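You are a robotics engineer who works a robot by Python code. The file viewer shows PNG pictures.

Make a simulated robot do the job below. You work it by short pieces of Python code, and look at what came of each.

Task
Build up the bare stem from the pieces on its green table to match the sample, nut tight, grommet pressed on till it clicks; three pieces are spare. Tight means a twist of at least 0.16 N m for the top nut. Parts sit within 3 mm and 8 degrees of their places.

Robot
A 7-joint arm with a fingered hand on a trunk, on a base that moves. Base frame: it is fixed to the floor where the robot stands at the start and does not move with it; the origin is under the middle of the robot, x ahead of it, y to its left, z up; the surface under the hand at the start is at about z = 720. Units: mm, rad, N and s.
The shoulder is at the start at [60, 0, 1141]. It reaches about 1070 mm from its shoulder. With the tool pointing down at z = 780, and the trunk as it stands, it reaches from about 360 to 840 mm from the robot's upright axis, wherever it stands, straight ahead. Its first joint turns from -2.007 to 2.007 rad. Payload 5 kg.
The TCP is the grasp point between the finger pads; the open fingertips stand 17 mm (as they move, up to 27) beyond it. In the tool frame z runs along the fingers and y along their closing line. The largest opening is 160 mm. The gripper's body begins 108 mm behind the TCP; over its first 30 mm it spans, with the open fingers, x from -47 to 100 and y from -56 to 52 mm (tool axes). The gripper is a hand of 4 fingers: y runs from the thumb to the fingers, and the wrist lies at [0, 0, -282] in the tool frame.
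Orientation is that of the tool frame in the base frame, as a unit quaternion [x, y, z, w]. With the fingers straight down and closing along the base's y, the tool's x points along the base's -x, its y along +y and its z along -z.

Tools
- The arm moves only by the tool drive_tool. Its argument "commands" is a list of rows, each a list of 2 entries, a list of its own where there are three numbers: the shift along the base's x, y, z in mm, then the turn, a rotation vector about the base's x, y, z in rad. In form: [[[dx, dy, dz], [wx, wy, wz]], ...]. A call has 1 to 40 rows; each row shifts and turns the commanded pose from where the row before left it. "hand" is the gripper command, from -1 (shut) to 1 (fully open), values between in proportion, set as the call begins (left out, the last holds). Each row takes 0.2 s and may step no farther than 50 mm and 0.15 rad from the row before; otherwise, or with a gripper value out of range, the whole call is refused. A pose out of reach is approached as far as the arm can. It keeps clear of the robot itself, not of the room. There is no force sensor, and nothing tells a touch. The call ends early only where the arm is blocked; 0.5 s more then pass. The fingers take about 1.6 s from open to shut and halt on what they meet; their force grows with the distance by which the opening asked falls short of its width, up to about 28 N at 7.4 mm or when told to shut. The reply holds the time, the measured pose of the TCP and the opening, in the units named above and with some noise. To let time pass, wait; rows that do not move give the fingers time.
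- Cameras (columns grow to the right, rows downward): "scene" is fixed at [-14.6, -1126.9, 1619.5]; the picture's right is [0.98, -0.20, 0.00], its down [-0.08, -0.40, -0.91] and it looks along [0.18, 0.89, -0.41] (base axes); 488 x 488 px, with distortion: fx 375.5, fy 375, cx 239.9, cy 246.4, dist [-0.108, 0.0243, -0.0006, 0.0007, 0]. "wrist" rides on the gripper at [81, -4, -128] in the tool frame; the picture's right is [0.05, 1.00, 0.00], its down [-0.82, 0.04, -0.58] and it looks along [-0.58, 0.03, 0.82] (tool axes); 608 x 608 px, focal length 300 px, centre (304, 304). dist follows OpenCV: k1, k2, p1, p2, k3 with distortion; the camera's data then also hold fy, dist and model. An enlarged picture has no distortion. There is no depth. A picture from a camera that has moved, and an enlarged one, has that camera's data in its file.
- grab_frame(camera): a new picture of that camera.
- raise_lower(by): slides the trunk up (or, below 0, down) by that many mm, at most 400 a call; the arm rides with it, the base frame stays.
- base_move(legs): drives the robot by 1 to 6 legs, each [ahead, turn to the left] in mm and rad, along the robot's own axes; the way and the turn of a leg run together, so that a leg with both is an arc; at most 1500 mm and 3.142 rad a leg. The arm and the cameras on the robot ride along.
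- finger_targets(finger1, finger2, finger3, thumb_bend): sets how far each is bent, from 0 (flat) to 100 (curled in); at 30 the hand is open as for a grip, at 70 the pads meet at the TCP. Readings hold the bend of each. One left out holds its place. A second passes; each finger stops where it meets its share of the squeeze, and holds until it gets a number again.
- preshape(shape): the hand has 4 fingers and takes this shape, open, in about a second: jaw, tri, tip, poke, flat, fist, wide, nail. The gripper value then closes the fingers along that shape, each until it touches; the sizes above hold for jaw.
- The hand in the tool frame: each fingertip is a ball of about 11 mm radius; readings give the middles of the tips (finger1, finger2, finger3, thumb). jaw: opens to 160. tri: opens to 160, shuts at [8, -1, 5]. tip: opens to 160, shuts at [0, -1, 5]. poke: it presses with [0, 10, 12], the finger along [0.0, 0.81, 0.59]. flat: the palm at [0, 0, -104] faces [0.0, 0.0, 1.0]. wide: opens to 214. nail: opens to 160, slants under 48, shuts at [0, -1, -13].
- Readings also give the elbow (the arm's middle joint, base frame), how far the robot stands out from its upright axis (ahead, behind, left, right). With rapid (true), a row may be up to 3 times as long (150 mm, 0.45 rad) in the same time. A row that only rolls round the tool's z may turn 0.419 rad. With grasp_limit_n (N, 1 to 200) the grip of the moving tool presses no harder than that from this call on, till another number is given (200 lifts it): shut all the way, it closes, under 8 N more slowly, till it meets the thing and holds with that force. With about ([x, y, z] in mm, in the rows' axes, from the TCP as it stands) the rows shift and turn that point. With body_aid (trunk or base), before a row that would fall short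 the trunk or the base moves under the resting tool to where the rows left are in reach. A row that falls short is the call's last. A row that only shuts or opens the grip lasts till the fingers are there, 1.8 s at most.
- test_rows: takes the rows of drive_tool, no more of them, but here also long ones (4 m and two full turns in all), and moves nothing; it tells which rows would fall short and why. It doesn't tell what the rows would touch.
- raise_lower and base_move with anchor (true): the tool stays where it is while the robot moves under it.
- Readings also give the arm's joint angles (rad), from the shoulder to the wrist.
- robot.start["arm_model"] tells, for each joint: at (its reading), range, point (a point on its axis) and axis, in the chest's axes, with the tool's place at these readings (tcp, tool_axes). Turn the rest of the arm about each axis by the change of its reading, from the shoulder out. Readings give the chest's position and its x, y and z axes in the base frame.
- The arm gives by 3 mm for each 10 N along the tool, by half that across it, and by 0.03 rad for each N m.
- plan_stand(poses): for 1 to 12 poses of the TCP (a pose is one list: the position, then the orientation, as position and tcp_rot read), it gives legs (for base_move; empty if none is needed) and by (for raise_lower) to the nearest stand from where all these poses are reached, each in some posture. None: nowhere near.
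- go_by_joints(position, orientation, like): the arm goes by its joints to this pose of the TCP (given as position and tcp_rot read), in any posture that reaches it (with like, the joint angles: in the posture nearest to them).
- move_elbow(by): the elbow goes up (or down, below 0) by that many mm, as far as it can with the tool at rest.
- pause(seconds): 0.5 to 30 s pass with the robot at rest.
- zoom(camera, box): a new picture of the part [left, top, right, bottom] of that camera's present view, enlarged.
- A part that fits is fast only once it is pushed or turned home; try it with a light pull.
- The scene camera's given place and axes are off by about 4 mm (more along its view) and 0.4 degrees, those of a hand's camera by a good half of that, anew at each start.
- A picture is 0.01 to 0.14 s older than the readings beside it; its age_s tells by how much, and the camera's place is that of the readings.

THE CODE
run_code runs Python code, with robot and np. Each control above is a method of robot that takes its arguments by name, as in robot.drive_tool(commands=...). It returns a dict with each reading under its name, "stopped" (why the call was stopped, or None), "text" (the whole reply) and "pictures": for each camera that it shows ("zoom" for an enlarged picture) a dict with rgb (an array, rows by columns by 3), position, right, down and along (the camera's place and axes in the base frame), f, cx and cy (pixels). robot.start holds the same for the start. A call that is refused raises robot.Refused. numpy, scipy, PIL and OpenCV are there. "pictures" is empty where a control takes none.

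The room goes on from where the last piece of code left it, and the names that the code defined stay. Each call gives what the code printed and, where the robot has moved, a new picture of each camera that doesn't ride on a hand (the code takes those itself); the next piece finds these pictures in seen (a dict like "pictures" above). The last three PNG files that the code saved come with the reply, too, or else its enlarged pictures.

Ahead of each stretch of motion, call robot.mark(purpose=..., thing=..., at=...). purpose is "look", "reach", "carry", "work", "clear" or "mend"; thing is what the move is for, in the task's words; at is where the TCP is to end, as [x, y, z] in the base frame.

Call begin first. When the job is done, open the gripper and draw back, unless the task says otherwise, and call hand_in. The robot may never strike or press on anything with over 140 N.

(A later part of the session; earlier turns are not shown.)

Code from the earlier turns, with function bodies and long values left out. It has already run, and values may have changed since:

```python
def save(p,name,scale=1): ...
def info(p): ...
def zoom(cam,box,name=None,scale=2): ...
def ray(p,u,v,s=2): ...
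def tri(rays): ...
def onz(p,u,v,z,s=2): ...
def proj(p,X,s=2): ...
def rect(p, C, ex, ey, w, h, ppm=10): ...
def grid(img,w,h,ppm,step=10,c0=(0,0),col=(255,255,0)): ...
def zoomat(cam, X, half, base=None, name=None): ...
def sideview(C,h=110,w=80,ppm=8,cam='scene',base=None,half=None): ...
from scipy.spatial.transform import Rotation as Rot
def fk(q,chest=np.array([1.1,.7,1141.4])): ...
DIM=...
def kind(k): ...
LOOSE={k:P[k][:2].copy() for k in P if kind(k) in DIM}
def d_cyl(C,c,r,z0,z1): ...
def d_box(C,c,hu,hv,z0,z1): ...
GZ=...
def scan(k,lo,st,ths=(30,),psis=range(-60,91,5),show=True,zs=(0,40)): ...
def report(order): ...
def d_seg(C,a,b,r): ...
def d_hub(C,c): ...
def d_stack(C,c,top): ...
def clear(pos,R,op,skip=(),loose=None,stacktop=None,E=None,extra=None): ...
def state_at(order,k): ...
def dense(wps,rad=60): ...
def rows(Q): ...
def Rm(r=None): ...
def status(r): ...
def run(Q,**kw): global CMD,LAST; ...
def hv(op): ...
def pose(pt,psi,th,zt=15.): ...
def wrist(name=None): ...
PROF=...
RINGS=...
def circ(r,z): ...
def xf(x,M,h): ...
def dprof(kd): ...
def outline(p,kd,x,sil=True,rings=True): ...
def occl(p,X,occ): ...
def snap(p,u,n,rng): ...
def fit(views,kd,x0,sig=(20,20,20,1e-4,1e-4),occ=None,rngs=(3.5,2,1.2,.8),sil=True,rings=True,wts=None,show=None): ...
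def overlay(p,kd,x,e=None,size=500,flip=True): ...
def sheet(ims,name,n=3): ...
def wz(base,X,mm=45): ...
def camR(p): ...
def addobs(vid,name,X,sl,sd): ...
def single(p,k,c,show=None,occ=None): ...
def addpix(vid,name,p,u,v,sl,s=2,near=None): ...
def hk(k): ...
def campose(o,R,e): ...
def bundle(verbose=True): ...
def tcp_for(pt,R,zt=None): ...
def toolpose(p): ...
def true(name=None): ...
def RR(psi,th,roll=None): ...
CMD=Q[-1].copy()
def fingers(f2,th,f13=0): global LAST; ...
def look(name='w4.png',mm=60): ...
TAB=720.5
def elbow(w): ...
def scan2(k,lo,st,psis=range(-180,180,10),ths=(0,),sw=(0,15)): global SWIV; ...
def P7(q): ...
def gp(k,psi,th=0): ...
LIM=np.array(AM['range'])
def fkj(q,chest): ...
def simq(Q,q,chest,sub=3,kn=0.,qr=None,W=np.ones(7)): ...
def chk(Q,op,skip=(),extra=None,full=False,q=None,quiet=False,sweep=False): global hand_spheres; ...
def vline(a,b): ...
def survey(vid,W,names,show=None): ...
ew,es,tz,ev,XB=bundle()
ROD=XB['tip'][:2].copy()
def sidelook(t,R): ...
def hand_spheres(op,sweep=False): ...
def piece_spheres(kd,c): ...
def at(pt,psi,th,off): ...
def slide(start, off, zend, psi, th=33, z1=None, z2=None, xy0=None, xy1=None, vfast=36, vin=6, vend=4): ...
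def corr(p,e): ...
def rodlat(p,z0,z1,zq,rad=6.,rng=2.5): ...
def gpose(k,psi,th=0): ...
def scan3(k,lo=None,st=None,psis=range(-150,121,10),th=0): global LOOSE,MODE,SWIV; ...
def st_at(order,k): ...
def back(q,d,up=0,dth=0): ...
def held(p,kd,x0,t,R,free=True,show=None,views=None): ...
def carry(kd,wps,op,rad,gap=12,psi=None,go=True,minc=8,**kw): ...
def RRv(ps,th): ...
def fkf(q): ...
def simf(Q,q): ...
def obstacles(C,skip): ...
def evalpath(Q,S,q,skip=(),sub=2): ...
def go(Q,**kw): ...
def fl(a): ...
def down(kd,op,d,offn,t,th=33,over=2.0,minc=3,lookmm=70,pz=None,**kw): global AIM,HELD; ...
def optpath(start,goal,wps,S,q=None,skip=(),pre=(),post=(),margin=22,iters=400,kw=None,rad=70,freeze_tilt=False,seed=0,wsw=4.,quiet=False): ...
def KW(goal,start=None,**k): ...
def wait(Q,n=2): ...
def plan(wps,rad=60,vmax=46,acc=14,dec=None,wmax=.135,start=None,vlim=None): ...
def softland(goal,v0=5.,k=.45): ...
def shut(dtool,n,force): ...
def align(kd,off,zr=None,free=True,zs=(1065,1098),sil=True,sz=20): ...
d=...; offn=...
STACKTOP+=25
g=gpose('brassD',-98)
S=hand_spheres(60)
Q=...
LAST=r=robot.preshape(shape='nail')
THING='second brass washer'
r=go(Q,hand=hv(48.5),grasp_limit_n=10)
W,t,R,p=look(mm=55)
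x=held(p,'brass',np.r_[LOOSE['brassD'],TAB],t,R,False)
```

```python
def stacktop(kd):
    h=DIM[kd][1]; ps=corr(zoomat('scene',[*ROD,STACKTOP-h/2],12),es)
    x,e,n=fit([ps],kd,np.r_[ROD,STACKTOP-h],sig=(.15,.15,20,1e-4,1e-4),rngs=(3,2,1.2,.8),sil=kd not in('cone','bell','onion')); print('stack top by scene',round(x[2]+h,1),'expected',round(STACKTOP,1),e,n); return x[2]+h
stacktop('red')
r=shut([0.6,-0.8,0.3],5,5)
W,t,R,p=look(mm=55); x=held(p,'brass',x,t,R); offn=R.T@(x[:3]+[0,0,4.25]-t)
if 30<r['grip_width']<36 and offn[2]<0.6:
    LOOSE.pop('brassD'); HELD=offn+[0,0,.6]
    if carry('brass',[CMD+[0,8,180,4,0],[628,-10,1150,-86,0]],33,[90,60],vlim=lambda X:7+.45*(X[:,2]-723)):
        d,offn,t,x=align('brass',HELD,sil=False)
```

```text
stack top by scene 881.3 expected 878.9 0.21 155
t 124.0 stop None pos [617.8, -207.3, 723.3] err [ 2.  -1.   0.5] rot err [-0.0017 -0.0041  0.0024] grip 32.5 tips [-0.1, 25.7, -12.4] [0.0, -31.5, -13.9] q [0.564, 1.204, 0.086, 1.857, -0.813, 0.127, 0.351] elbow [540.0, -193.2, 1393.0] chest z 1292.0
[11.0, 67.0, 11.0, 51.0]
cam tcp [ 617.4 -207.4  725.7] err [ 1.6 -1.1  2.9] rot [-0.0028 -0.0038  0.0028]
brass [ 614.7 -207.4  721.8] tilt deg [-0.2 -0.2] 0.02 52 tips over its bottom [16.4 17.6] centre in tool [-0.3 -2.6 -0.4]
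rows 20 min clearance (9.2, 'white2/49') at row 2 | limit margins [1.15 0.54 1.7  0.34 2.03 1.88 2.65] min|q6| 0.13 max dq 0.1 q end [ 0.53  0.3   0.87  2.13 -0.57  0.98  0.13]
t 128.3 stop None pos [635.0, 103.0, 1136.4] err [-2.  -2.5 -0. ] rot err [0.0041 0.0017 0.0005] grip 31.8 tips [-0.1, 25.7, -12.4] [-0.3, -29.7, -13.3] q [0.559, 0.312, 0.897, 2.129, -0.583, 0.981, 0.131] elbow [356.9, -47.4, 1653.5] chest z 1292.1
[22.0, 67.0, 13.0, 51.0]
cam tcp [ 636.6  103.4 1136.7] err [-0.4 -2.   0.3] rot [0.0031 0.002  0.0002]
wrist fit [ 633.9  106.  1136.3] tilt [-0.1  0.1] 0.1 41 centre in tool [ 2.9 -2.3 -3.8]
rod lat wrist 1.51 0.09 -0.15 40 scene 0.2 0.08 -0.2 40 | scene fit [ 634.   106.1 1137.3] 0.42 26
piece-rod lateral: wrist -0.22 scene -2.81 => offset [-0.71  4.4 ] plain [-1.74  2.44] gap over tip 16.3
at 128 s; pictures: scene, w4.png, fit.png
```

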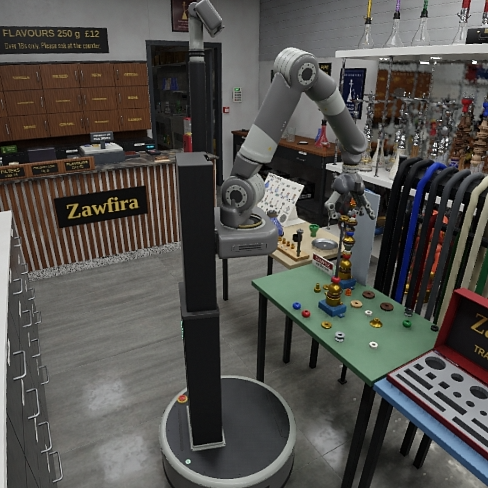

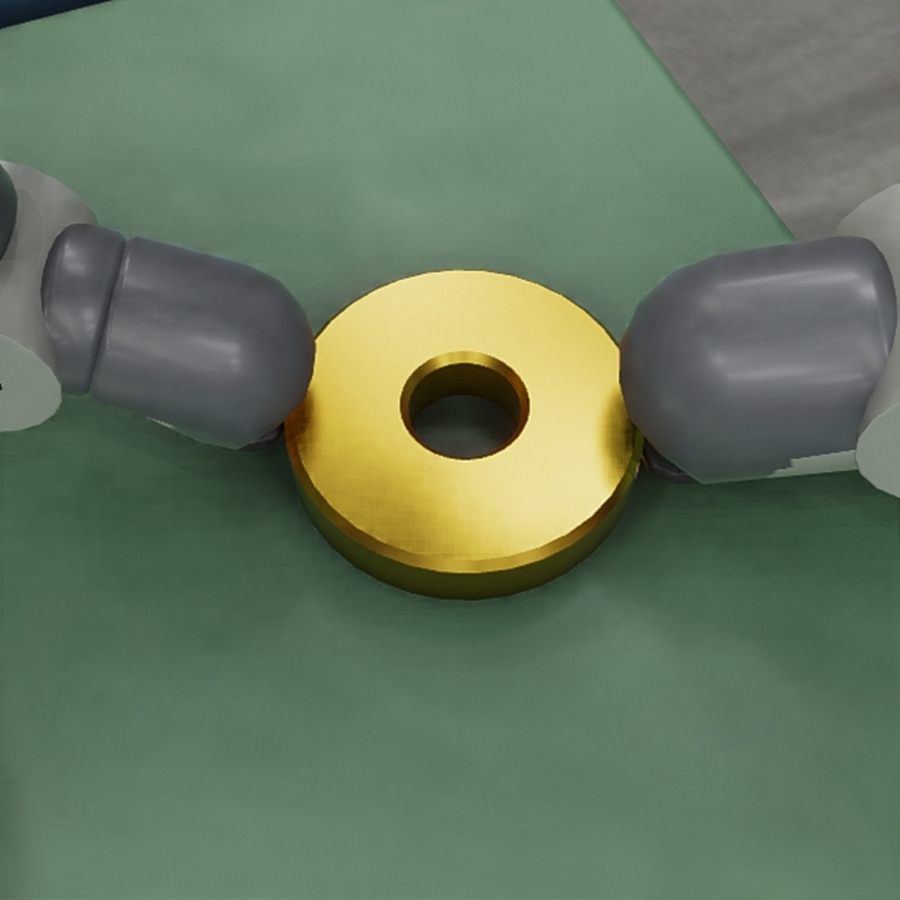

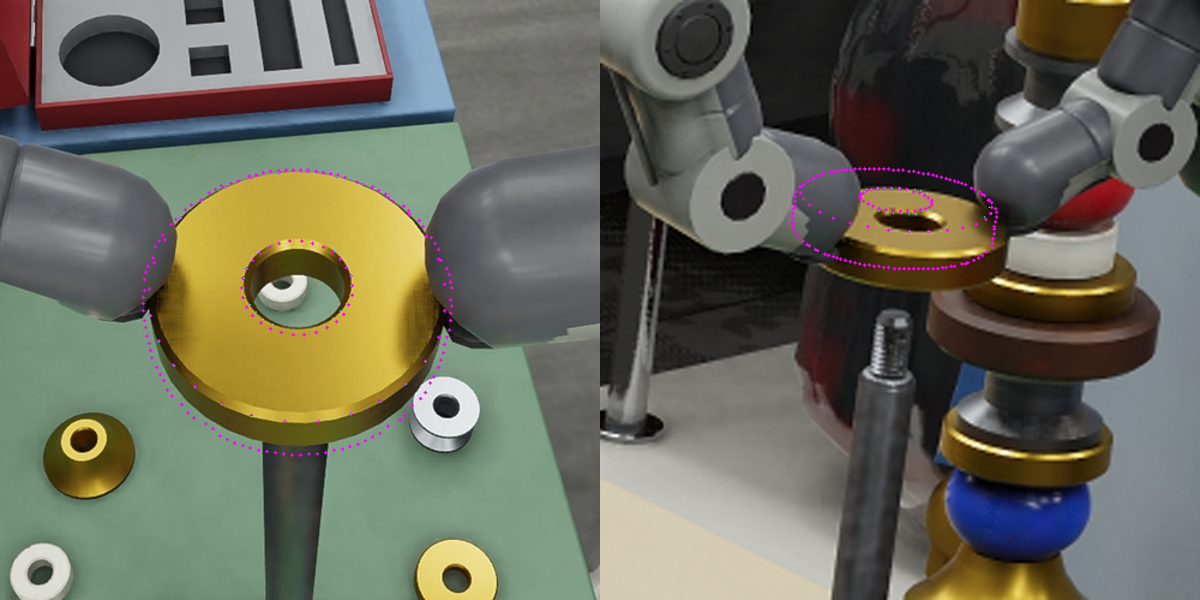

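```python
d,offn,t,x=align('brass',np.array([-0.2,-2.5,0.0]),sil=False,sz=.03)
```

```text
cam tcp [ 636.6  103.4 1136.7] err [-0.4 -2.   0.3] rot [0.0031 0.002  0.0002]
wrist fit [ 634.4  102.8 1132.5] tilt [0.3 0.5] 0.04 50 centre in tool [-0.3 -2.2 -0. ]
rod lat wrist 1.51 0.09 -0.15 40 scene 0.16 0.07 -0.2 40 | scene fit [ 635.9  102.3 1133.9] 0.06 45
piece-rod lateral: wrist -0.13 scene 0.6 => offset [ 0.23 -0.8 ] plain [-1.28 -0.73] gap over tip 12.5
at 128 s; pictures: fit.png
```

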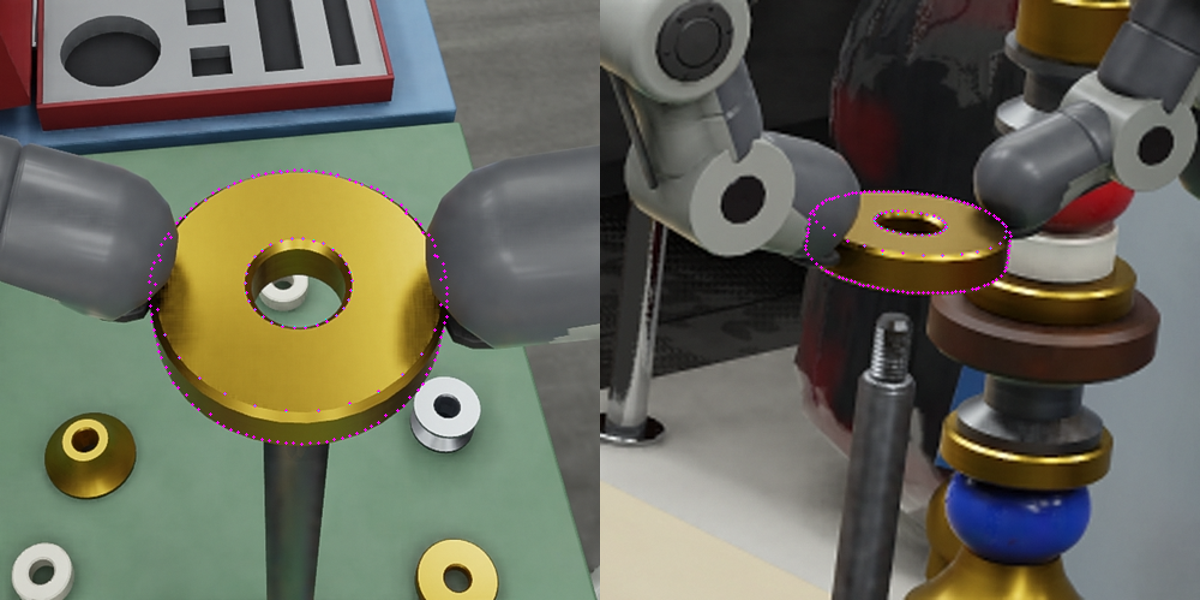

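```python
STACKTOP=879.8
x=down('brass',33,d,offn,t,over=1.5)
STACKTOP+=8.5
scan3('white2',st=STACKTOP,psis=range(-110,-59,10))
g=gpose('white2',-88); S=hand_spheres(50)
Q,c,pen=optpath(CMD,g,[[637,120,1060,-84,34],[640,30,1070,-86,3],[670,-100,940,-88,0]],S,post=[g+[0,0,60,0,0]],skip=('white2',),kw=KW(g))
```

```text
aim [634.49 104.85] pivot over bottom 4.2
rows 23 min clearance (9.3, 'rod/9') at row 6 | limit margins [1.4  0.63 1.67 0.41 1.4  1.6  1.9 ] min|q6| 0.88 max dq 0.14 q end [-0.25  0.98  0.37  1.96 -1.47  1.11  1.11]
t 133.2 stop None pos [635.7, 106.1, 885.0] err [-0.9  0.7 -0.4] rot err [0.0037 0.0005 0.0006] grip 31.8 tips [-0.1, 25.7, -12.4] [-0.7, -31.6, -13.4] q [-0.251, 0.977, 0.368, 1.957, -1.457, 1.101, 1.105] elbow [547.4, 97.2, 1480.3] chest z 1292.0
[22.0, 68.0, 13.0, 51.0]
cam tcp [636.2 106.4 885.2] err [-0.4  1.  -0.1] rot [0.0031 0.0002 0.0002]
brass [633.8 104.3 880.7] tilt deg [-0.3 -0.4] 0.05 42 tips over its bottom [15.1 16.2] centre in tool [-1.3 -2.7  1.2]
seat expected 879.8
white2 -110:27case/ -100:39spool -90:48spool -80:44bell/ -70:25bell/ -60:4bell/
cost 25.2 pen 1.8 rows 22 its 399 wps [[637, 118, 1060, -96, 34], [628, 25, 1063, -94, 0], [664, -100, 937, -89, 0]]
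 clr -1stac 2stac 15stac 19rod 20rod 21rod 18rod 22rod 25rod 35rod 26rod 27rod 54rod 81rod 104rod 105lid 89lid 76spoo 63spoo 55spoo 52spoo 50spoo 49spoo
 margins [1.32 0.74 1.9  0.34 1.4  1.54 1.9 ] q end [ 0.55  1.25  0.26  1.72 -1.03  0.35  0.33]
at 133 s; pictures: scene, w4.png, h.png
```

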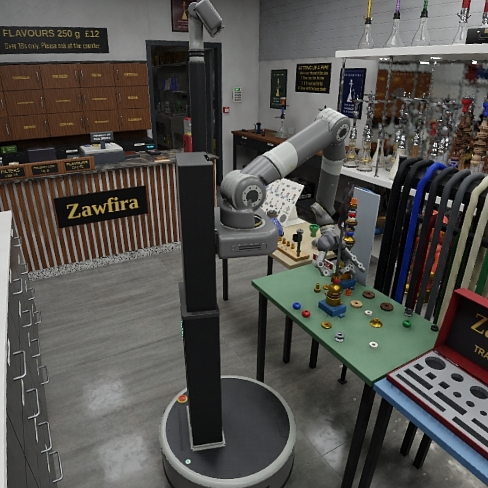

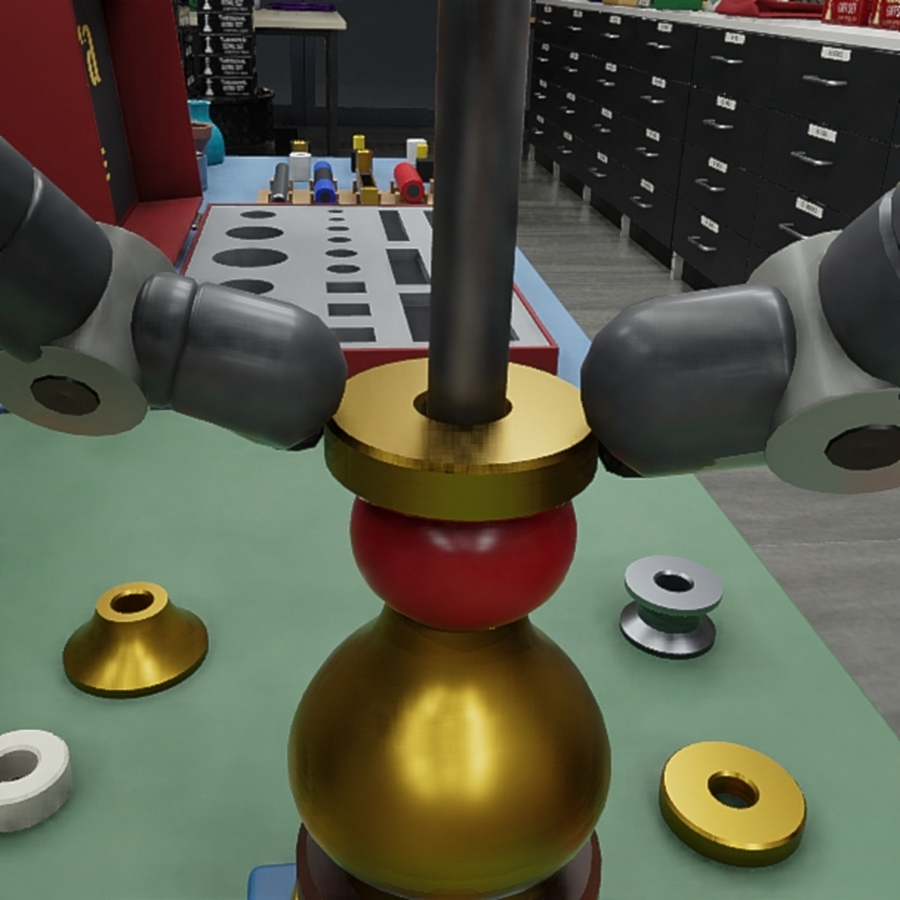

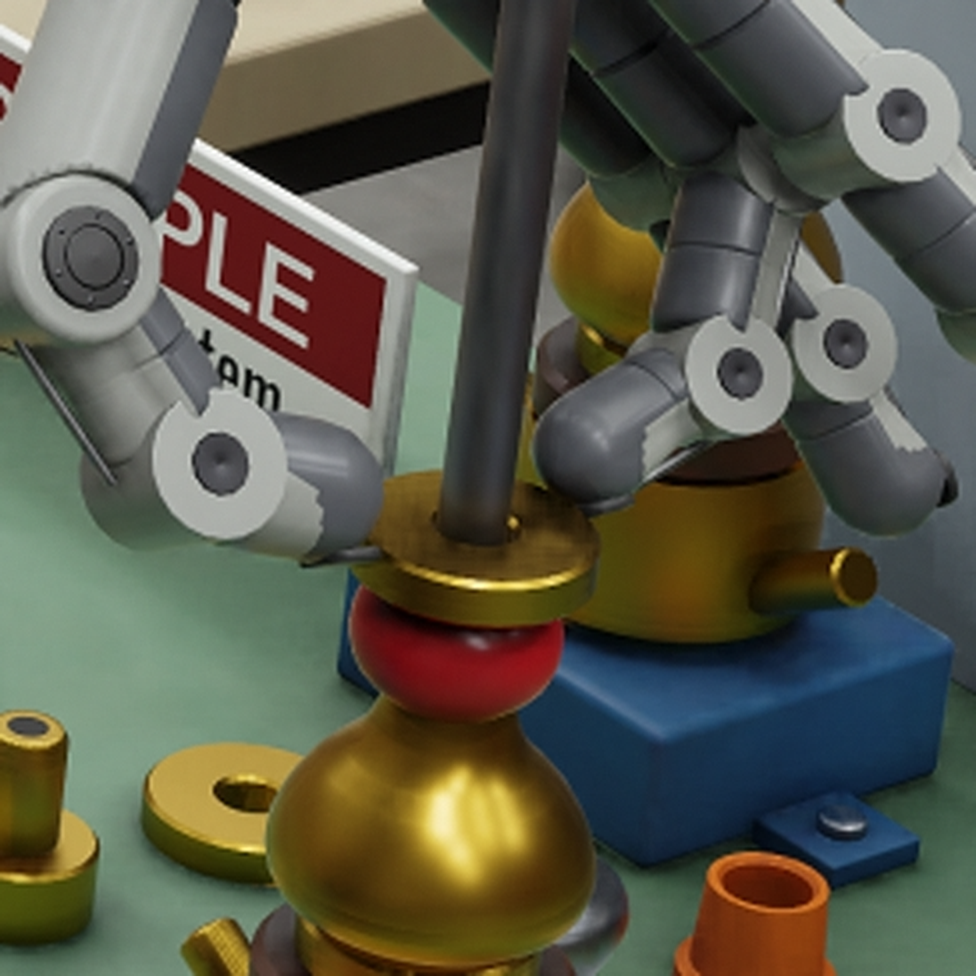

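```python
def mk(wps,g,op,skip,rad=70,pre=(),post=None,minc=12,q=None,start=None,extra=None):
    post=[g+[0,0,60,0,0]] if post is None else post
    Q=plan(list(pre)+list(wps)+list(post)+[g],rad=[35]*len(pre)+[rad]*len(wps)+[35]*len(post),start=start,**KW(g))
    S=hand_spheres(op)
    if extra is not None: S=np.vstack([S,extra])
    D,V,names,qs=evalpath(Q,S,LAST['joint angles'] if q is None else q,skip); m=np.minimum(qs-LIM[:,0],LIM[:,1]-qs).min(0)
    print('rows',len(Q)-1,' clr',' '.join('%d%s'%(V[:,i].min(),names[V[:,i].argmin()][:4]) for i in range(0,len(D),2))); print(' margins',np.round(m,2),'q end',np.round(qs[-1],2),'max dq',round(abs(np.diff(qs,axis=0)).max()*2,2))
    return Q,V[:,8:].min()>minc and m.min()>.08
Q,ok=mk([[637,117,1060,-83,34],[636,22,1066,-86,0],[668,-100,937,-88,0]],g,48,('white2',))
if ok:
    robot.mark(purpose='clear',thing=THING,at=fl(Q[8])); THING='first white ring'; robot.mark(purpose='reach',thing=THING,at=fl(g))
    r=go(wait(Q,2),hand=hv(47),grasp_limit_n=10)
    W,t,R,p=look(mm=55); x=held(p,'white',np.r_[LOOSE['white2'],TAB],t,R,False); stacktop('brass')
```

```text
rows 22  clr -1stac 2stac 16stac 18rod 18rod 19rod 17rod 20rod 27rod 39rod 30rod 30rod 55rod 82rod 105rod 104lid 89lid 76spoo 63spoo 55spoo 52spoo 49spoo 49spoo
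 margins [1.33 0.73 1.9  0.36 1.4  1.61 1.9 ] q end [ 0.54  1.25  0.24  1.72 -0.99  0.34  0.3 ] max dq 0.19
t 138.9 stop None pos [687.4, -159.8, 724.1] err [-0.3 -0.7 -1. ] rot err [ 0.0043 -0.0013  0.0019] grip 48.2 tips [-0.2, 33.9, -11.9] [-0.3, -35.7, -13.7] q [0.522, 1.246, 0.216, 1.717, -0.916, 0.316, 0.248] elbow [551.3, -182.1, 1377.2] chest z 1291.4
cam tcp [ 686.7 -160.   725.9] err [-1.  -0.9  0.8] rot [ 0.0035 -0.002   0.0033]
white [ 684.8 -158.6  722.8] tilt deg [ 0. -0.] 0.09 140 tips over its bottom [15.1 16.7] centre in tool [ 1.5 -1.9 -2.4]
stack top by scene 889.6 expected 888.3 0.17 152
at 139 s; pictures: scene, w4.png
```

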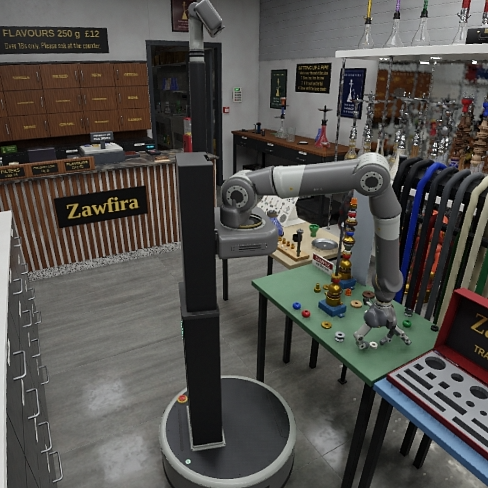

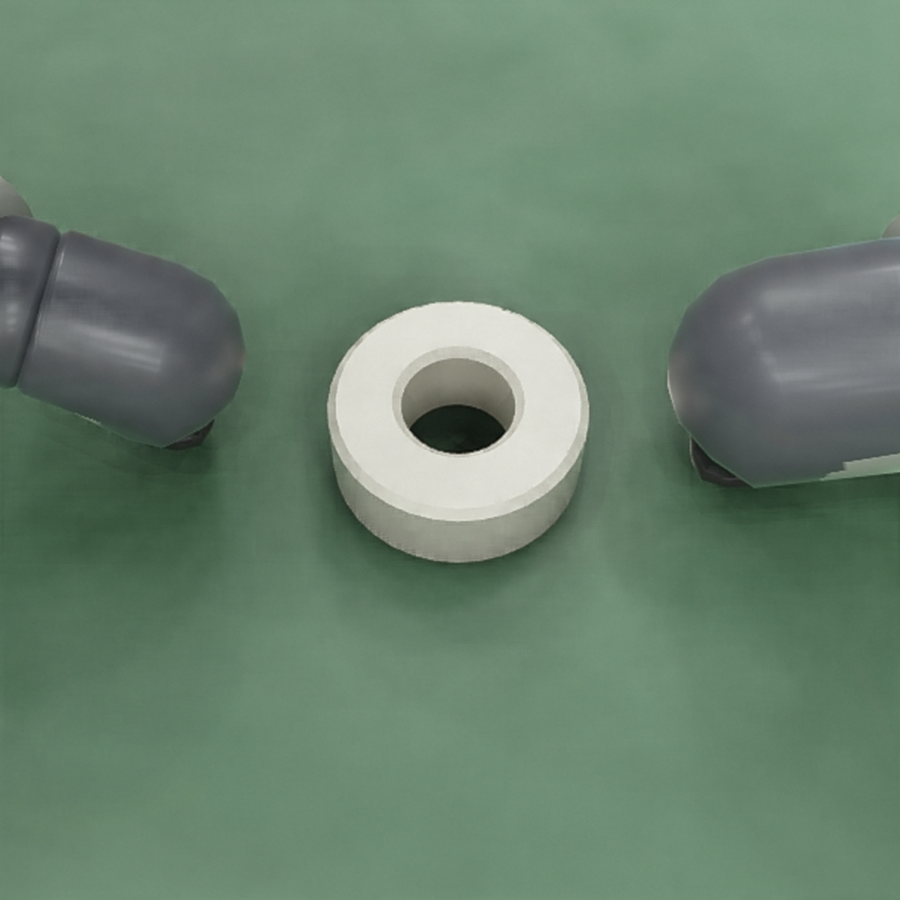

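```python
STACKTOP=888.5
DIM['white']=(30.4,11.1); PROF['white']=[(14.2,0),(15.2,1),(15.2,10.1),(14.2,11.1)]; RINGS['white']=[(6.6,10.1)]
r=run(np.array([CMD,CMD]),hand=-1,grasp_limit_n=5); print(r['bend'])
W,t,R,p=look(mm=50); x=held(p,'white',x,t,R); offn=R.T@(x[:3]+[0,0,5.5]-t); sidelook(t,R)
```

```text
t 140.8 stop None pos [687.8, -158.6, 726.4] err [0.1 0.5 1.3] rot err [ 0.0043 -0.0013  0.0019] grip 20.9 tips [0.4, 19.6, -12.2] [0.6, -25.5, -13.6] q [0.522, 1.244, 0.216, 1.719, -0.916, 0.314, 0.248] elbow [551.9, -180.4, 1378.9] chest z 1291.4
[12.0, 71.0, 12.0, 53.0]
cam tcp [ 686.7 -160.5  726.1] err [-1.  -1.4  1. ] rot [ 0.0028 -0.0006  0.0031]
white [ 682.8 -159.4  721.1] tilt deg [1.  0.6] 0.07 104 tips over its bottom [17.1 18.5] centre in tool [ 1.2 -3.8 -0.6]
at 141 s; pictures: scene, w4.png, h.png
```

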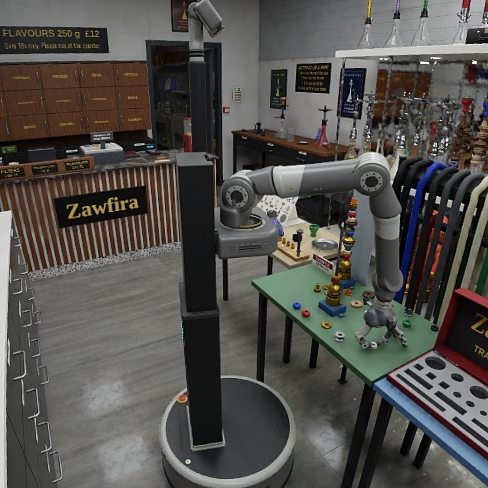

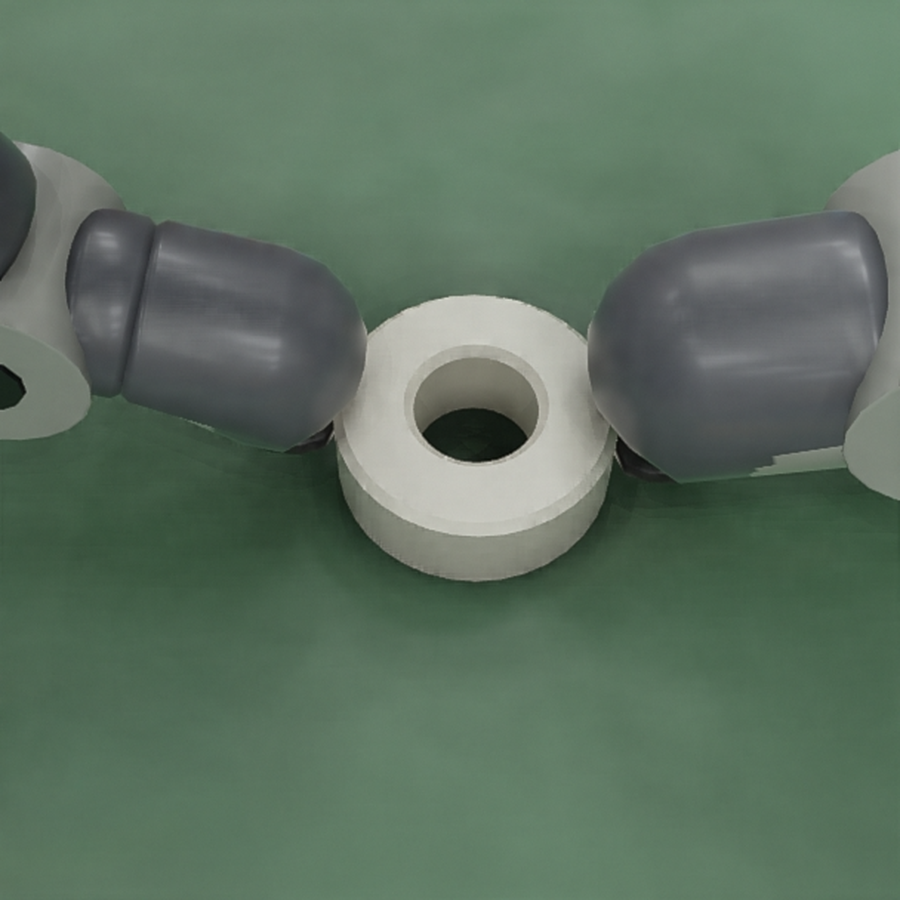

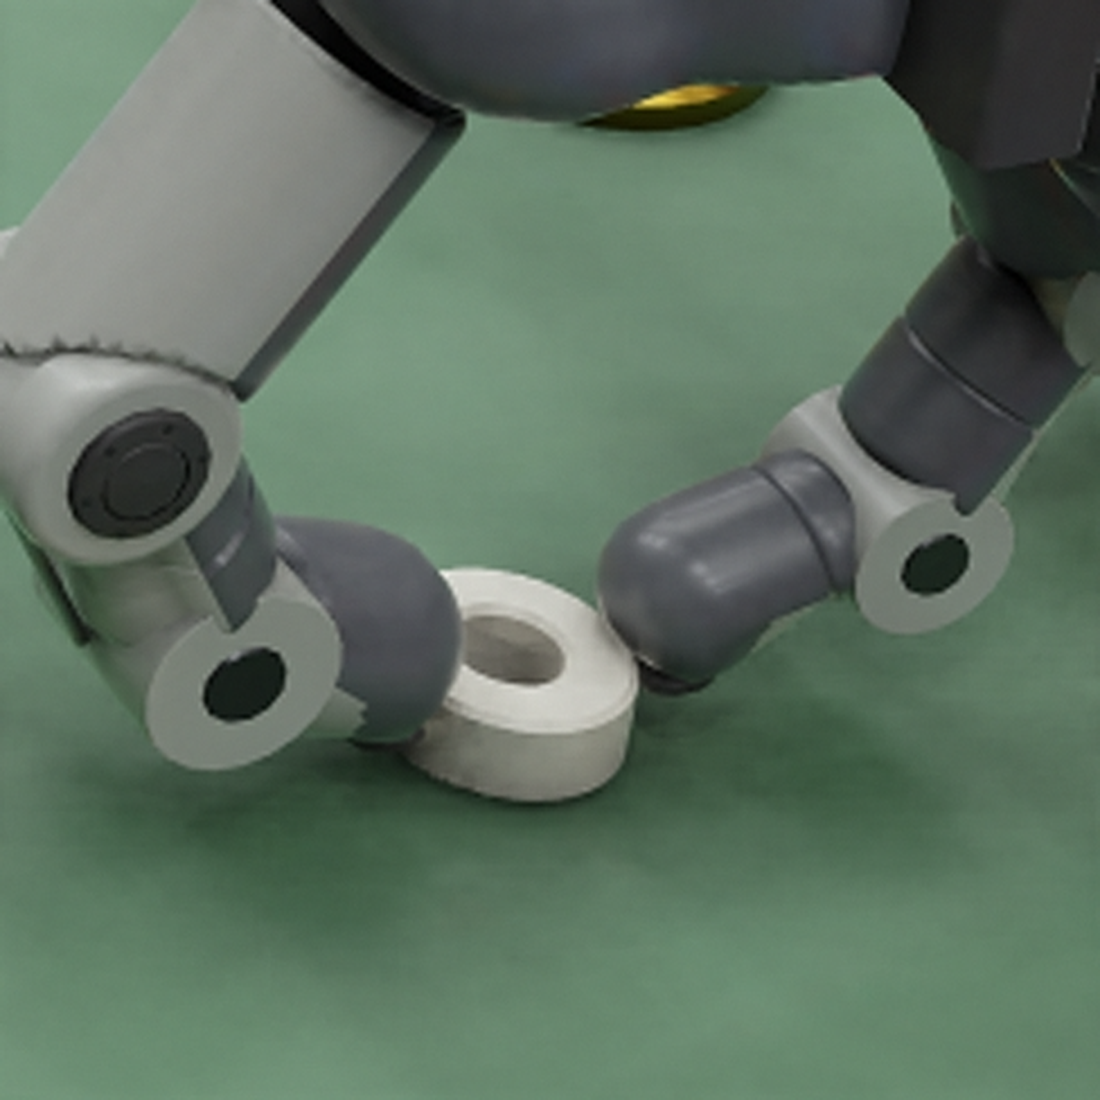

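```python
LOOSE.pop('white2'); HELD=np.array([0.8,-3.6,0.4]); AIM=np.array([634.3,104.9])
def lift(z0): return lambda X:7+.45*np.maximum(X[:,2]-z0,0)
if carry('white',[CMD+[-5,10,180,2,0],[645,-5,1150,-83,0]],22,[90,60],vlim=lift(CMD[2])):
    d,offn,t,x=align('white',HELD,sz=1)
```

```text
rows 20 min clearance (11.1, 'rod/58') at row 20 | limit margins [1.21 0.58 1.7  0.42 1.95 1.87 2.75] min|q6| 0.31 max dq 0.09 q end [ 0.53  0.3   0.87  2.12 -0.57  0.99  0.12]
t 145.2 stop None pos [638.6, 103.4, 1137.4] err [ 0.6 -1.2 -0.5] rot err [ 0.003  -0.0026  0.0005] grip 19.5 tips [0.0, 18.8, -11.2] [0.0, -24.7, -13.3] q [0.539, 0.304, 0.873, 2.126, -0.569, 0.977, 0.119] elbow [355.0, -46.5, 1653.2] chest z 1291.8
[22.0, 71.0, 22.0, 54.0]
cam tcp [ 638.2  103.8 1137.4] err [ 0.3 -0.8 -0.5] rot [ 0.0035 -0.004   0.0012]
wrist fit [ 634.6  104.6 1131.3] tilt [2.7 1.1] 0.08 100 centre in tool [ 1.3 -3.5  0.5]
rod lat wrist 1.22 0.11 0.09 40 scene 0.16 0.07 -0.2 40 | scene fit [ 636.5  103.3 1132.2] 0.21 88
piece-rod lateral: wrist -0.31 scene 0.52 => offset [ 0.38 -0.13] plain [-1.14  1.32] gap over tip 11.3
at 145 s; pictures: scene, fit.png
```

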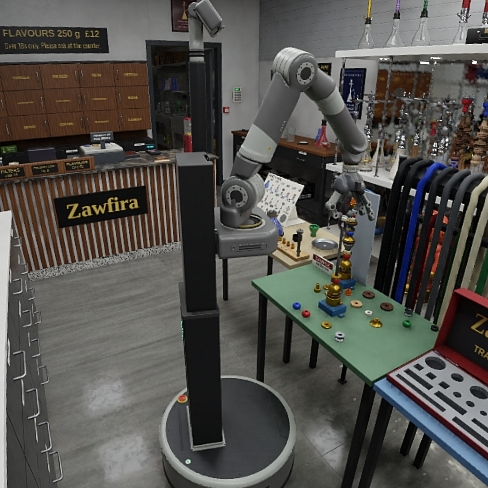

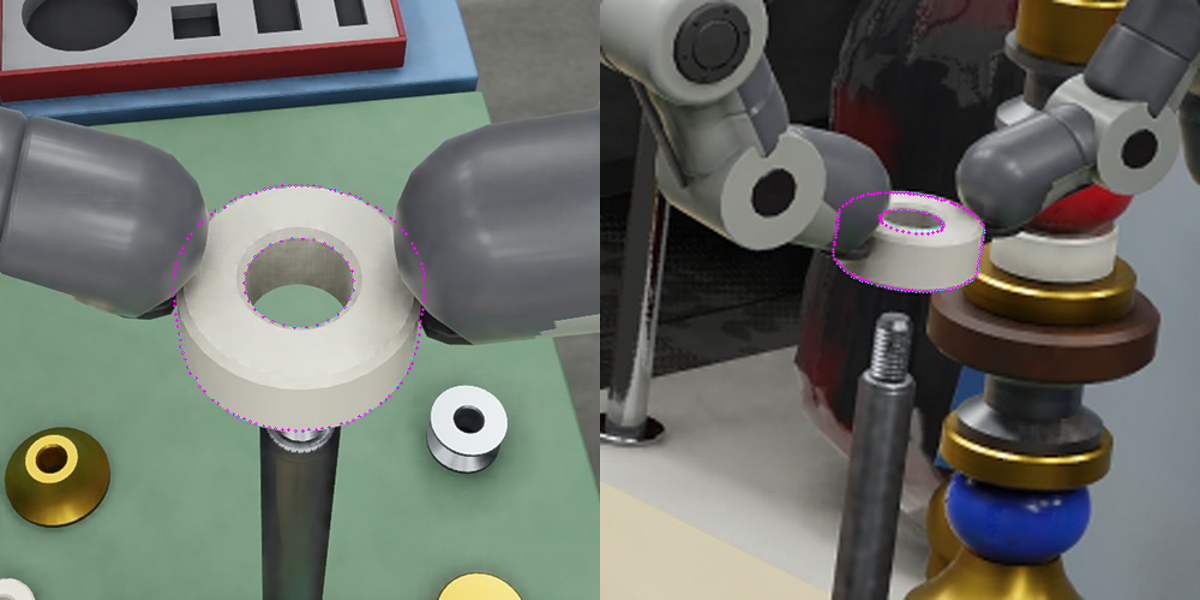

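```python
x=down('white',22,d,offn,t,over=1.5,minc=1,pz=-0.5)
STACKTOP+=11.1
GZ['cone']=27.5
scan3('cone',st=STACKTOP,psis=list(range(-165,-139,5))+list(range(-10,31,5)))
```

```text
aim [634.14 105.28] pivot over bottom 6.6
rows 23 min clearance (2.8, 'rod/9') at row 6 | limit margins [1.42 0.62 1.69 0.41 1.42 1.61 1.92] min|q6| 0.87 max dq 0.13 q end [-0.25  0.95  0.37  1.97 -1.44  1.11  1.08]
t 150.1 stop None pos [638.3, 105.0, 897.9] err [0.5 0.7 1. ] rot err [ 0.0036  0.0032 -0.0002] grip 19.4 tips [0.0, 18.8, -11.2] [0.0, -26.0, -13.2] q [-0.246, 0.948, 0.368, 1.97, -1.44, 1.103, 1.084] elbow [541.6, 98.3, 1488.0] chest z 1292.4
[22.0, 71.0, 22.0, 54.0]
cam tcp [636.4 103.1 898.9] err [-1.4 -1.2  2. ] rot [ 0.0026  0.0013 -0.001 ]
white [632.7 103.2 891. ] tilt deg [-1.7 -0.3] 0.11 90 tips over its bottom [17.3 19. ] centre in tool [ 1.8 -3.6  1.6]
seat expected 888.5
cone -165:3light -160:3light -155:3light -150:4light 5:3sbloc 10:10brass 15:2nut/4
at 150 s; pictures: scene, w4.png, h.png
```

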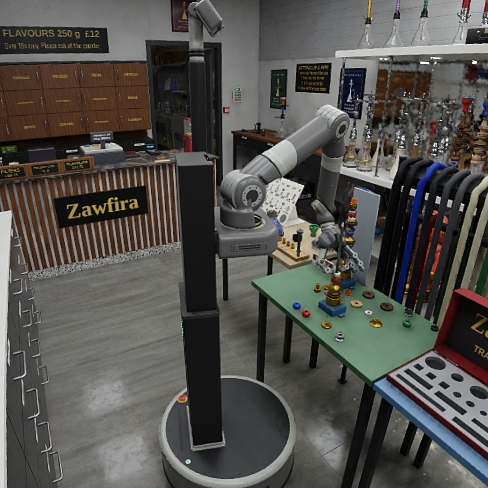

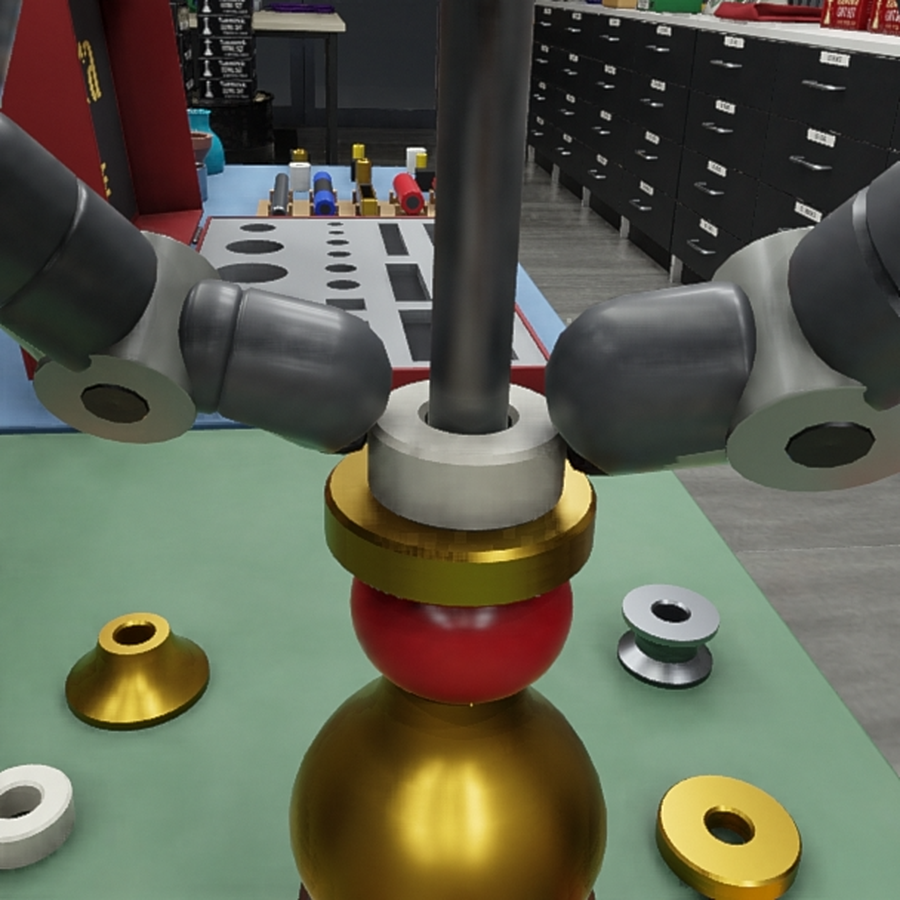

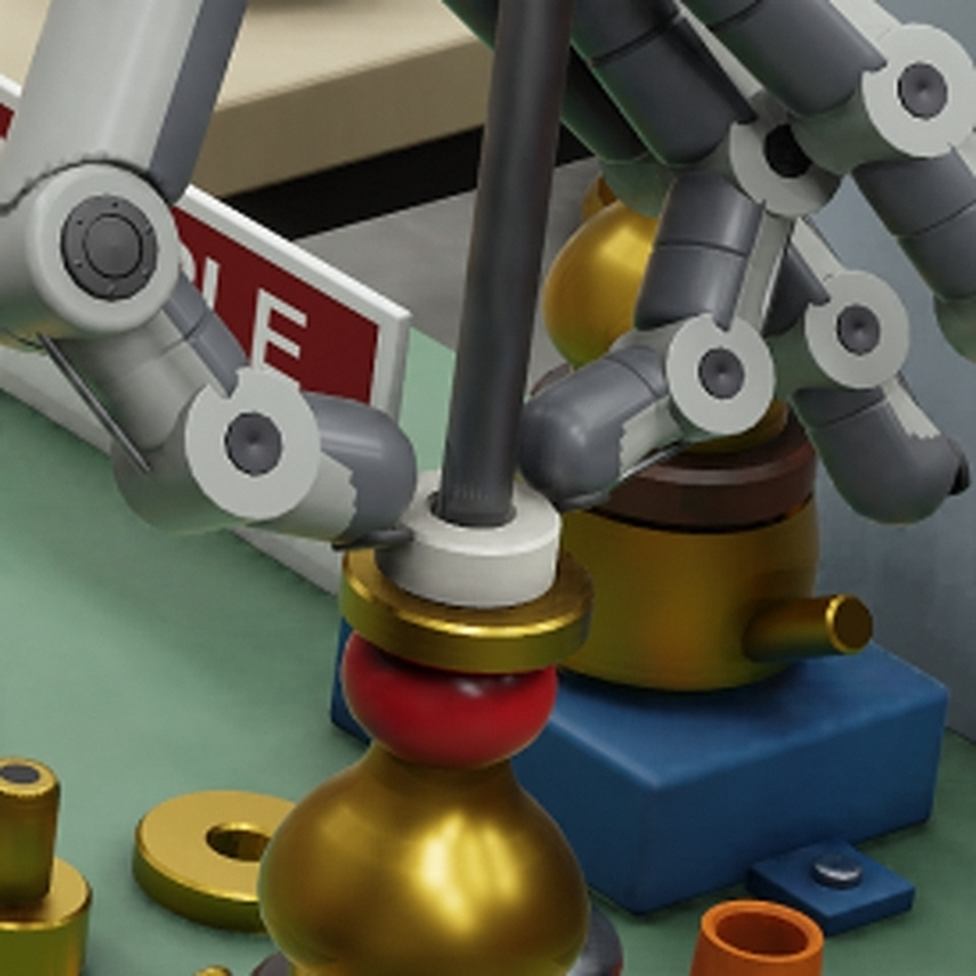

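```python
MODE='tip'; g=gpose('cone',10); hov=g+[0,0,45,0,0]; S=hand_spheres(75)
Q,c,pen=optpath(CMD,hov,[[640,190,900,-40,20],[680,205,870,5,3]],S,pre=[back(CMD,45,8)],skip=('cone',),iters=600,wsw=8)
_=mk([],g,62,('cone',),post=[],start=hov,q=simf(Q,LAST['joint angles'])[0][-1])
```

```text
cost 14.9 pen 0.0 rows 20 its 599 wps [[617, 204, 909, -41, 13], [673, 250, 874, 14, 0]]
 clr 7stac 7stac 10stac 18stac 24stac 29stac 31stac 32stac 26samp 22samp 25samp 25stac 22stac 21stac 22stac 25stac 32stac 34samp 25rod 17rod 15rod
 margins [1.67 1.15 1.91 0.43 1.29 1.73 1.92] q end [ 0.09  1.22  0.6   1.73 -1.37  0.71 -0.67]
rows 5  clr 15rod 12rod 5rod 1rod -3rod -6rod
 margins [1.87 1.4  1.97 0.83 1.46 2.16 2.33] q end [ 0.05  1.31  0.55  1.67 -1.4   0.66 -0.64] max dq 0.03
at 150 s; pictures: none, as the robot has not moved
```

```python
def swivel_to_top(q,c):
    q=np.array(q,float); Rt=RR(*c[3:]); best=None
    def null(q):
        t,R,p,a=fkf(q); J=np.vstack([np.cross(a,(t-p)/400).T,a.T]); return np.linalg.svd(J)[2][-1],J,t,R,p,a
    for i in range(300):
        n,J,t,R,p,a=null(q); dz=sum(np.cross(a[j],p[3]-p[j])[2]*n[j] for j in range(3))
        if abs(dz)<1.5: break
        q=q+n*np.sign(dz)*min(.02,abs(dz)/1500); n,J,t,R,p,a=null(q)
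        q=q+np.linalg.pinv(J)@np.r_[(c[:3]-t)/400,Rot.from_matrix(Rt@R.T).as_rotvec()]
    return q,fkf(q)[2][3]
hov=g+[0,0,85,0,0]
Q,c,pen=optpath(CMD,hov,[[617,204,909,-41,13],[673,240,885,8,0]],S,pre=[back(CMD,45,8)],skip=('cone',),iters=400,wsw=1)
qh=simf(Q,LAST['joint angles'])[0][-1]; q2,e2=swivel_to_top(qh,hov); print(np.round(q2,2),fkf(qh)[2][3].round(),e2.round())
_=mk([],g,62,('cone',),post=[],start=hov,q=q2)
```

```text
cost 10.9 pen 0.0 rows 19 its 399 wps [[617, 204, 910, -41, 14], [674, 240, 888, 7, 5]]
 clr 7stac 7stac 10stac 18stac 24stac 29stac 31stac 32stac 25samp 21samp 24samp 25stac 22stac 22stac 23stac 25stac 29stac 30samp 25samp 24samp
 margins [1.67 1.15 1.93 0.42 1.28 1.73 1.92] q end [ 0.11  1.14  0.64  1.78 -1.32  0.74 -0.71]
[-0.38  0.99  0.02  1.78 -0.16  0.43 -1.41] [ 585.  -16. 1425.] [ 539.  129. 1472.]
rows 7  clr 24samp 24samp 24samp 24samp 24samp 20bras 13bras 10bras
 margins [1.57 1.3  2.54 0.78 2.7  2.43 1.59] q end [-0.38  1.18  0.02  1.67 -0.14  0.34 -1.38] max dq 0.05
at 150 s; pictures: none, as the robot has not moved
```

```python
robot.mark(purpose='clear',thing=THING,at=fl(CMD))
LAST=r=robot.preshape(shape='tip'); status(r)
THING='steel cone'; robot.mark(purpose='reach',thing=THING,at=fl(g))
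r=go(Q,hand=hv(62),grasp_limit_n=10)
LAST=r=robot.move_elbow(by=70); status(r); print(r['text'][:200])
W,t,R=true('w4.png')
show=[]; survey('W13',W,['cone','grommet','brassB','wood1'],show); sheet(show,'fit.png',4); stacktop('white')
_=mk([],g,62,('cone',),post=[])
```

```text
t 151.0 stop None pos [637.3, 105.2, 896.1] err [-0.5  0.9 -0.8] rot err [0.005  0.0019 0.0002] grip 159.0 tips [0.3, 88.7, 7.3] [0.1, -90.6, 5.0] q [-0.246, 0.949, 0.368, 1.969, -1.44, 1.101, 1.086] elbow [542.4, 94.6, 1489.2] chest z 1292.2
t 155.3 stop None pos [704.4, 203.5, 837.7] err [ 1.5 -0.9 -0.5] rot err [-0.0023  0.0038  0.0017] grip 62.8 tips [0.0, 41.3, 5.9] [-0.4, -44.2, 3.8] q [0.103, 1.134, 0.625, 1.778, -1.304, 0.738, -0.723] elbow [586.0, -13.5, 1426.0] chest z 1291.7
t 157.0 stop None pos [703.4, 204.8, 836.6] err [ 0.5  0.4 -1.6] rot err [-0.0022  0.0018  0.0037] grip 62.8 tips [0.0, 41.3, 5.9] [-0.4, -44.2, 3.8] q [-0.302, 0.991, 0.119, 1.782, -0.382, 0.443, -1.239] elbow [549.6, 109.1, 1470.1] chest z 1289.2
t: 157.0
position: [703.4, 204.8, 836.6]
tcp_rot: [-0.089, 0.996, -0.001, -0.001]
grip_width: 62.8
shape: tip
bend: [3.0, 55.0, 1.0, 54.0]
fingertips: [[29.7, 121.1, -11.9], [0.0, 41.3, 5.9], [-30.7, 
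cam tcp [704.6 205.3 837.1] err [ 1.6  0.9 -1.1] rot [-0.001  -0.0023  0.0007]
cone [704.2 204.6 756.5] 0.03 30
grommet [761.6 207.9 732. ] 0.09 140
brassB [689.7 279.5 724.7] 0.09 170
wood1 [848.6 174.  726.8] 0.17 140
stack top by scene 901.5 expected 899.6 0.17 130
rows 7  clr 24samp 24samp 24samp 24samp 24samp 20bras 13bras 10bras
 margins [1.63 1.3  2.45 0.78 2.48 2.42 1.76] q end [-0.33  1.19  0.09  1.67 -0.37  0.35 -1.2 ] max dq 0.05
at 157 s; pictures: scene, w4.png, fit.png
```

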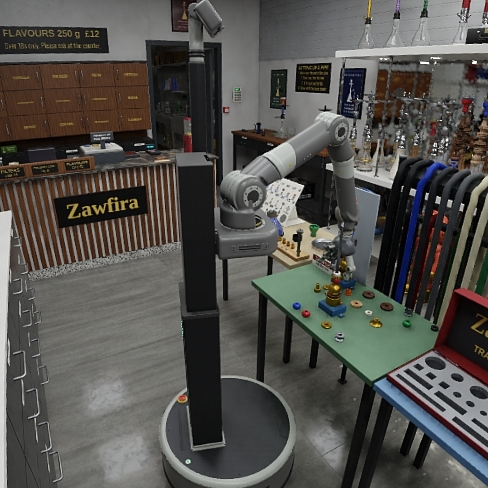

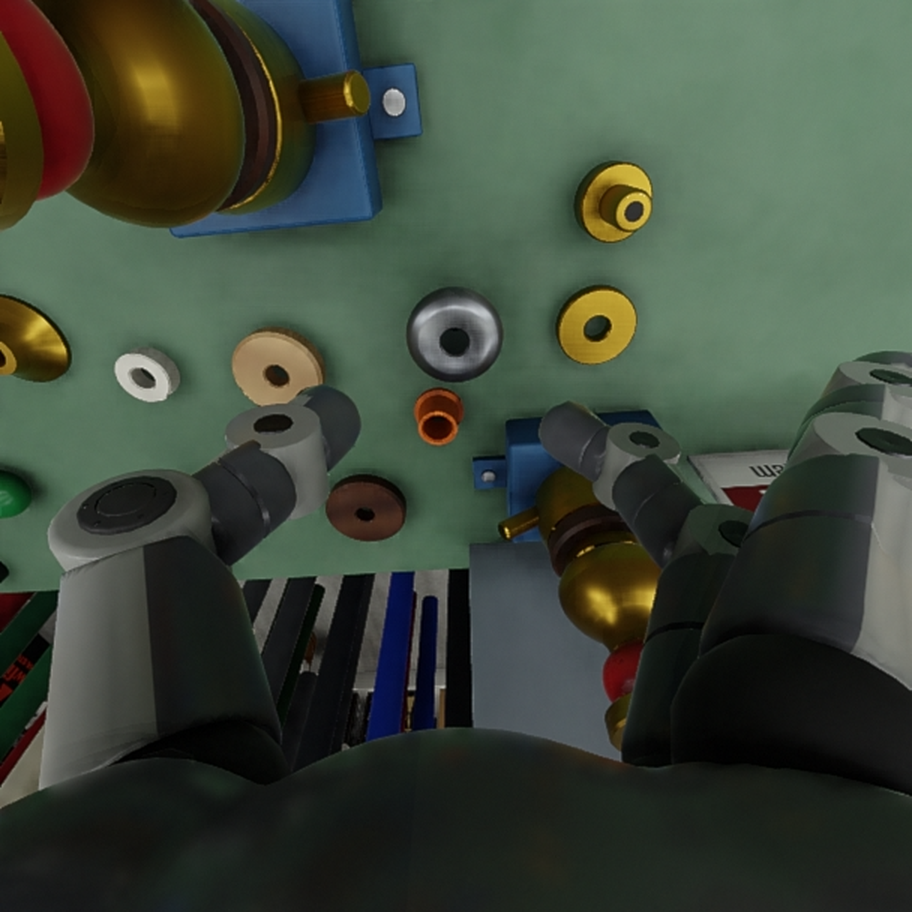

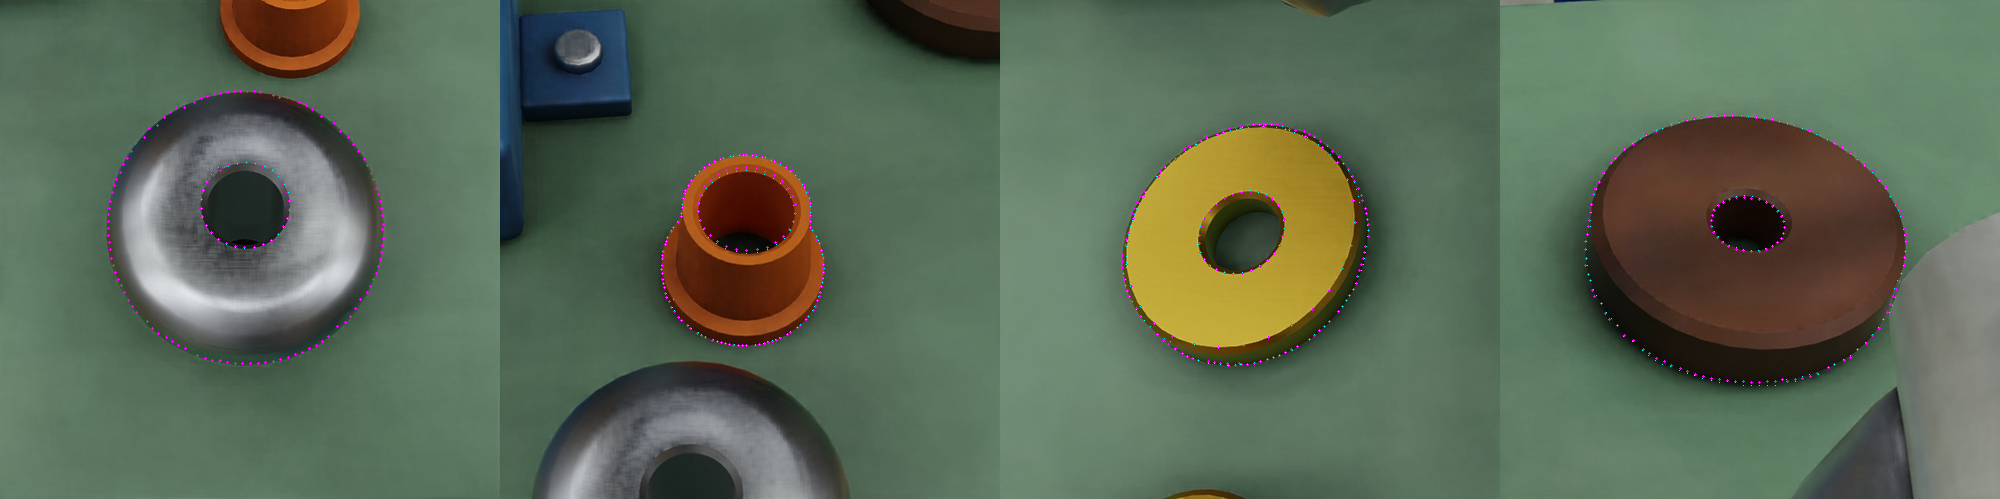

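```python
STACKTOP=900.2; LOOSE['cone']=np.array([703.1,203.6]); g=gpose('cone',10)
r=go(plan([g],vmax=24,acc=9,dec=6,vlim=softland(g)))
W,t,R,p=look(mm=55); show=[]
x,e,n=fit([p],'cone',np.r_[LOOSE['cone'],TAB],sig=(20,20,20,1e-4,1e-4),rngs=(3,2,1.2,.8),show=show); print(np.round(x,1),e,n,'equator in tool',np.round(R.T@(x[:3]+[0,0,28]-t),1)); sheet(show,'fit.png',1)
ps=zoomat('scene',t+[0,30,20],30,name='h.png')
```

```text
t 159.0 stop None pos [701.5, 204.5, 752.3] err [-1.4 -0.1 -0.9] rot err [-0.0022  0.0018  0.0017] grip 62.8 tips [0.0, 41.3, 5.9] [-0.4, -44.2, 3.8] q [-0.325, 1.187, 0.093, 1.667, -0.386, 0.349, -1.189] elbow [574.6, 122.2, 1398.7] chest z 1289.3
cam tcp [702.4 204.2 752. ] err [-0.5 -0.3 -1.2] rot [-0.0015 -0.0015 -0.0009]
[703.  204.2 720.    0.   -0. ] 0.12 138 equator in tool [-0.6 -0.1  4. ]
at 159 s; pictures: scene, w4.png, fit.png, h.png
```

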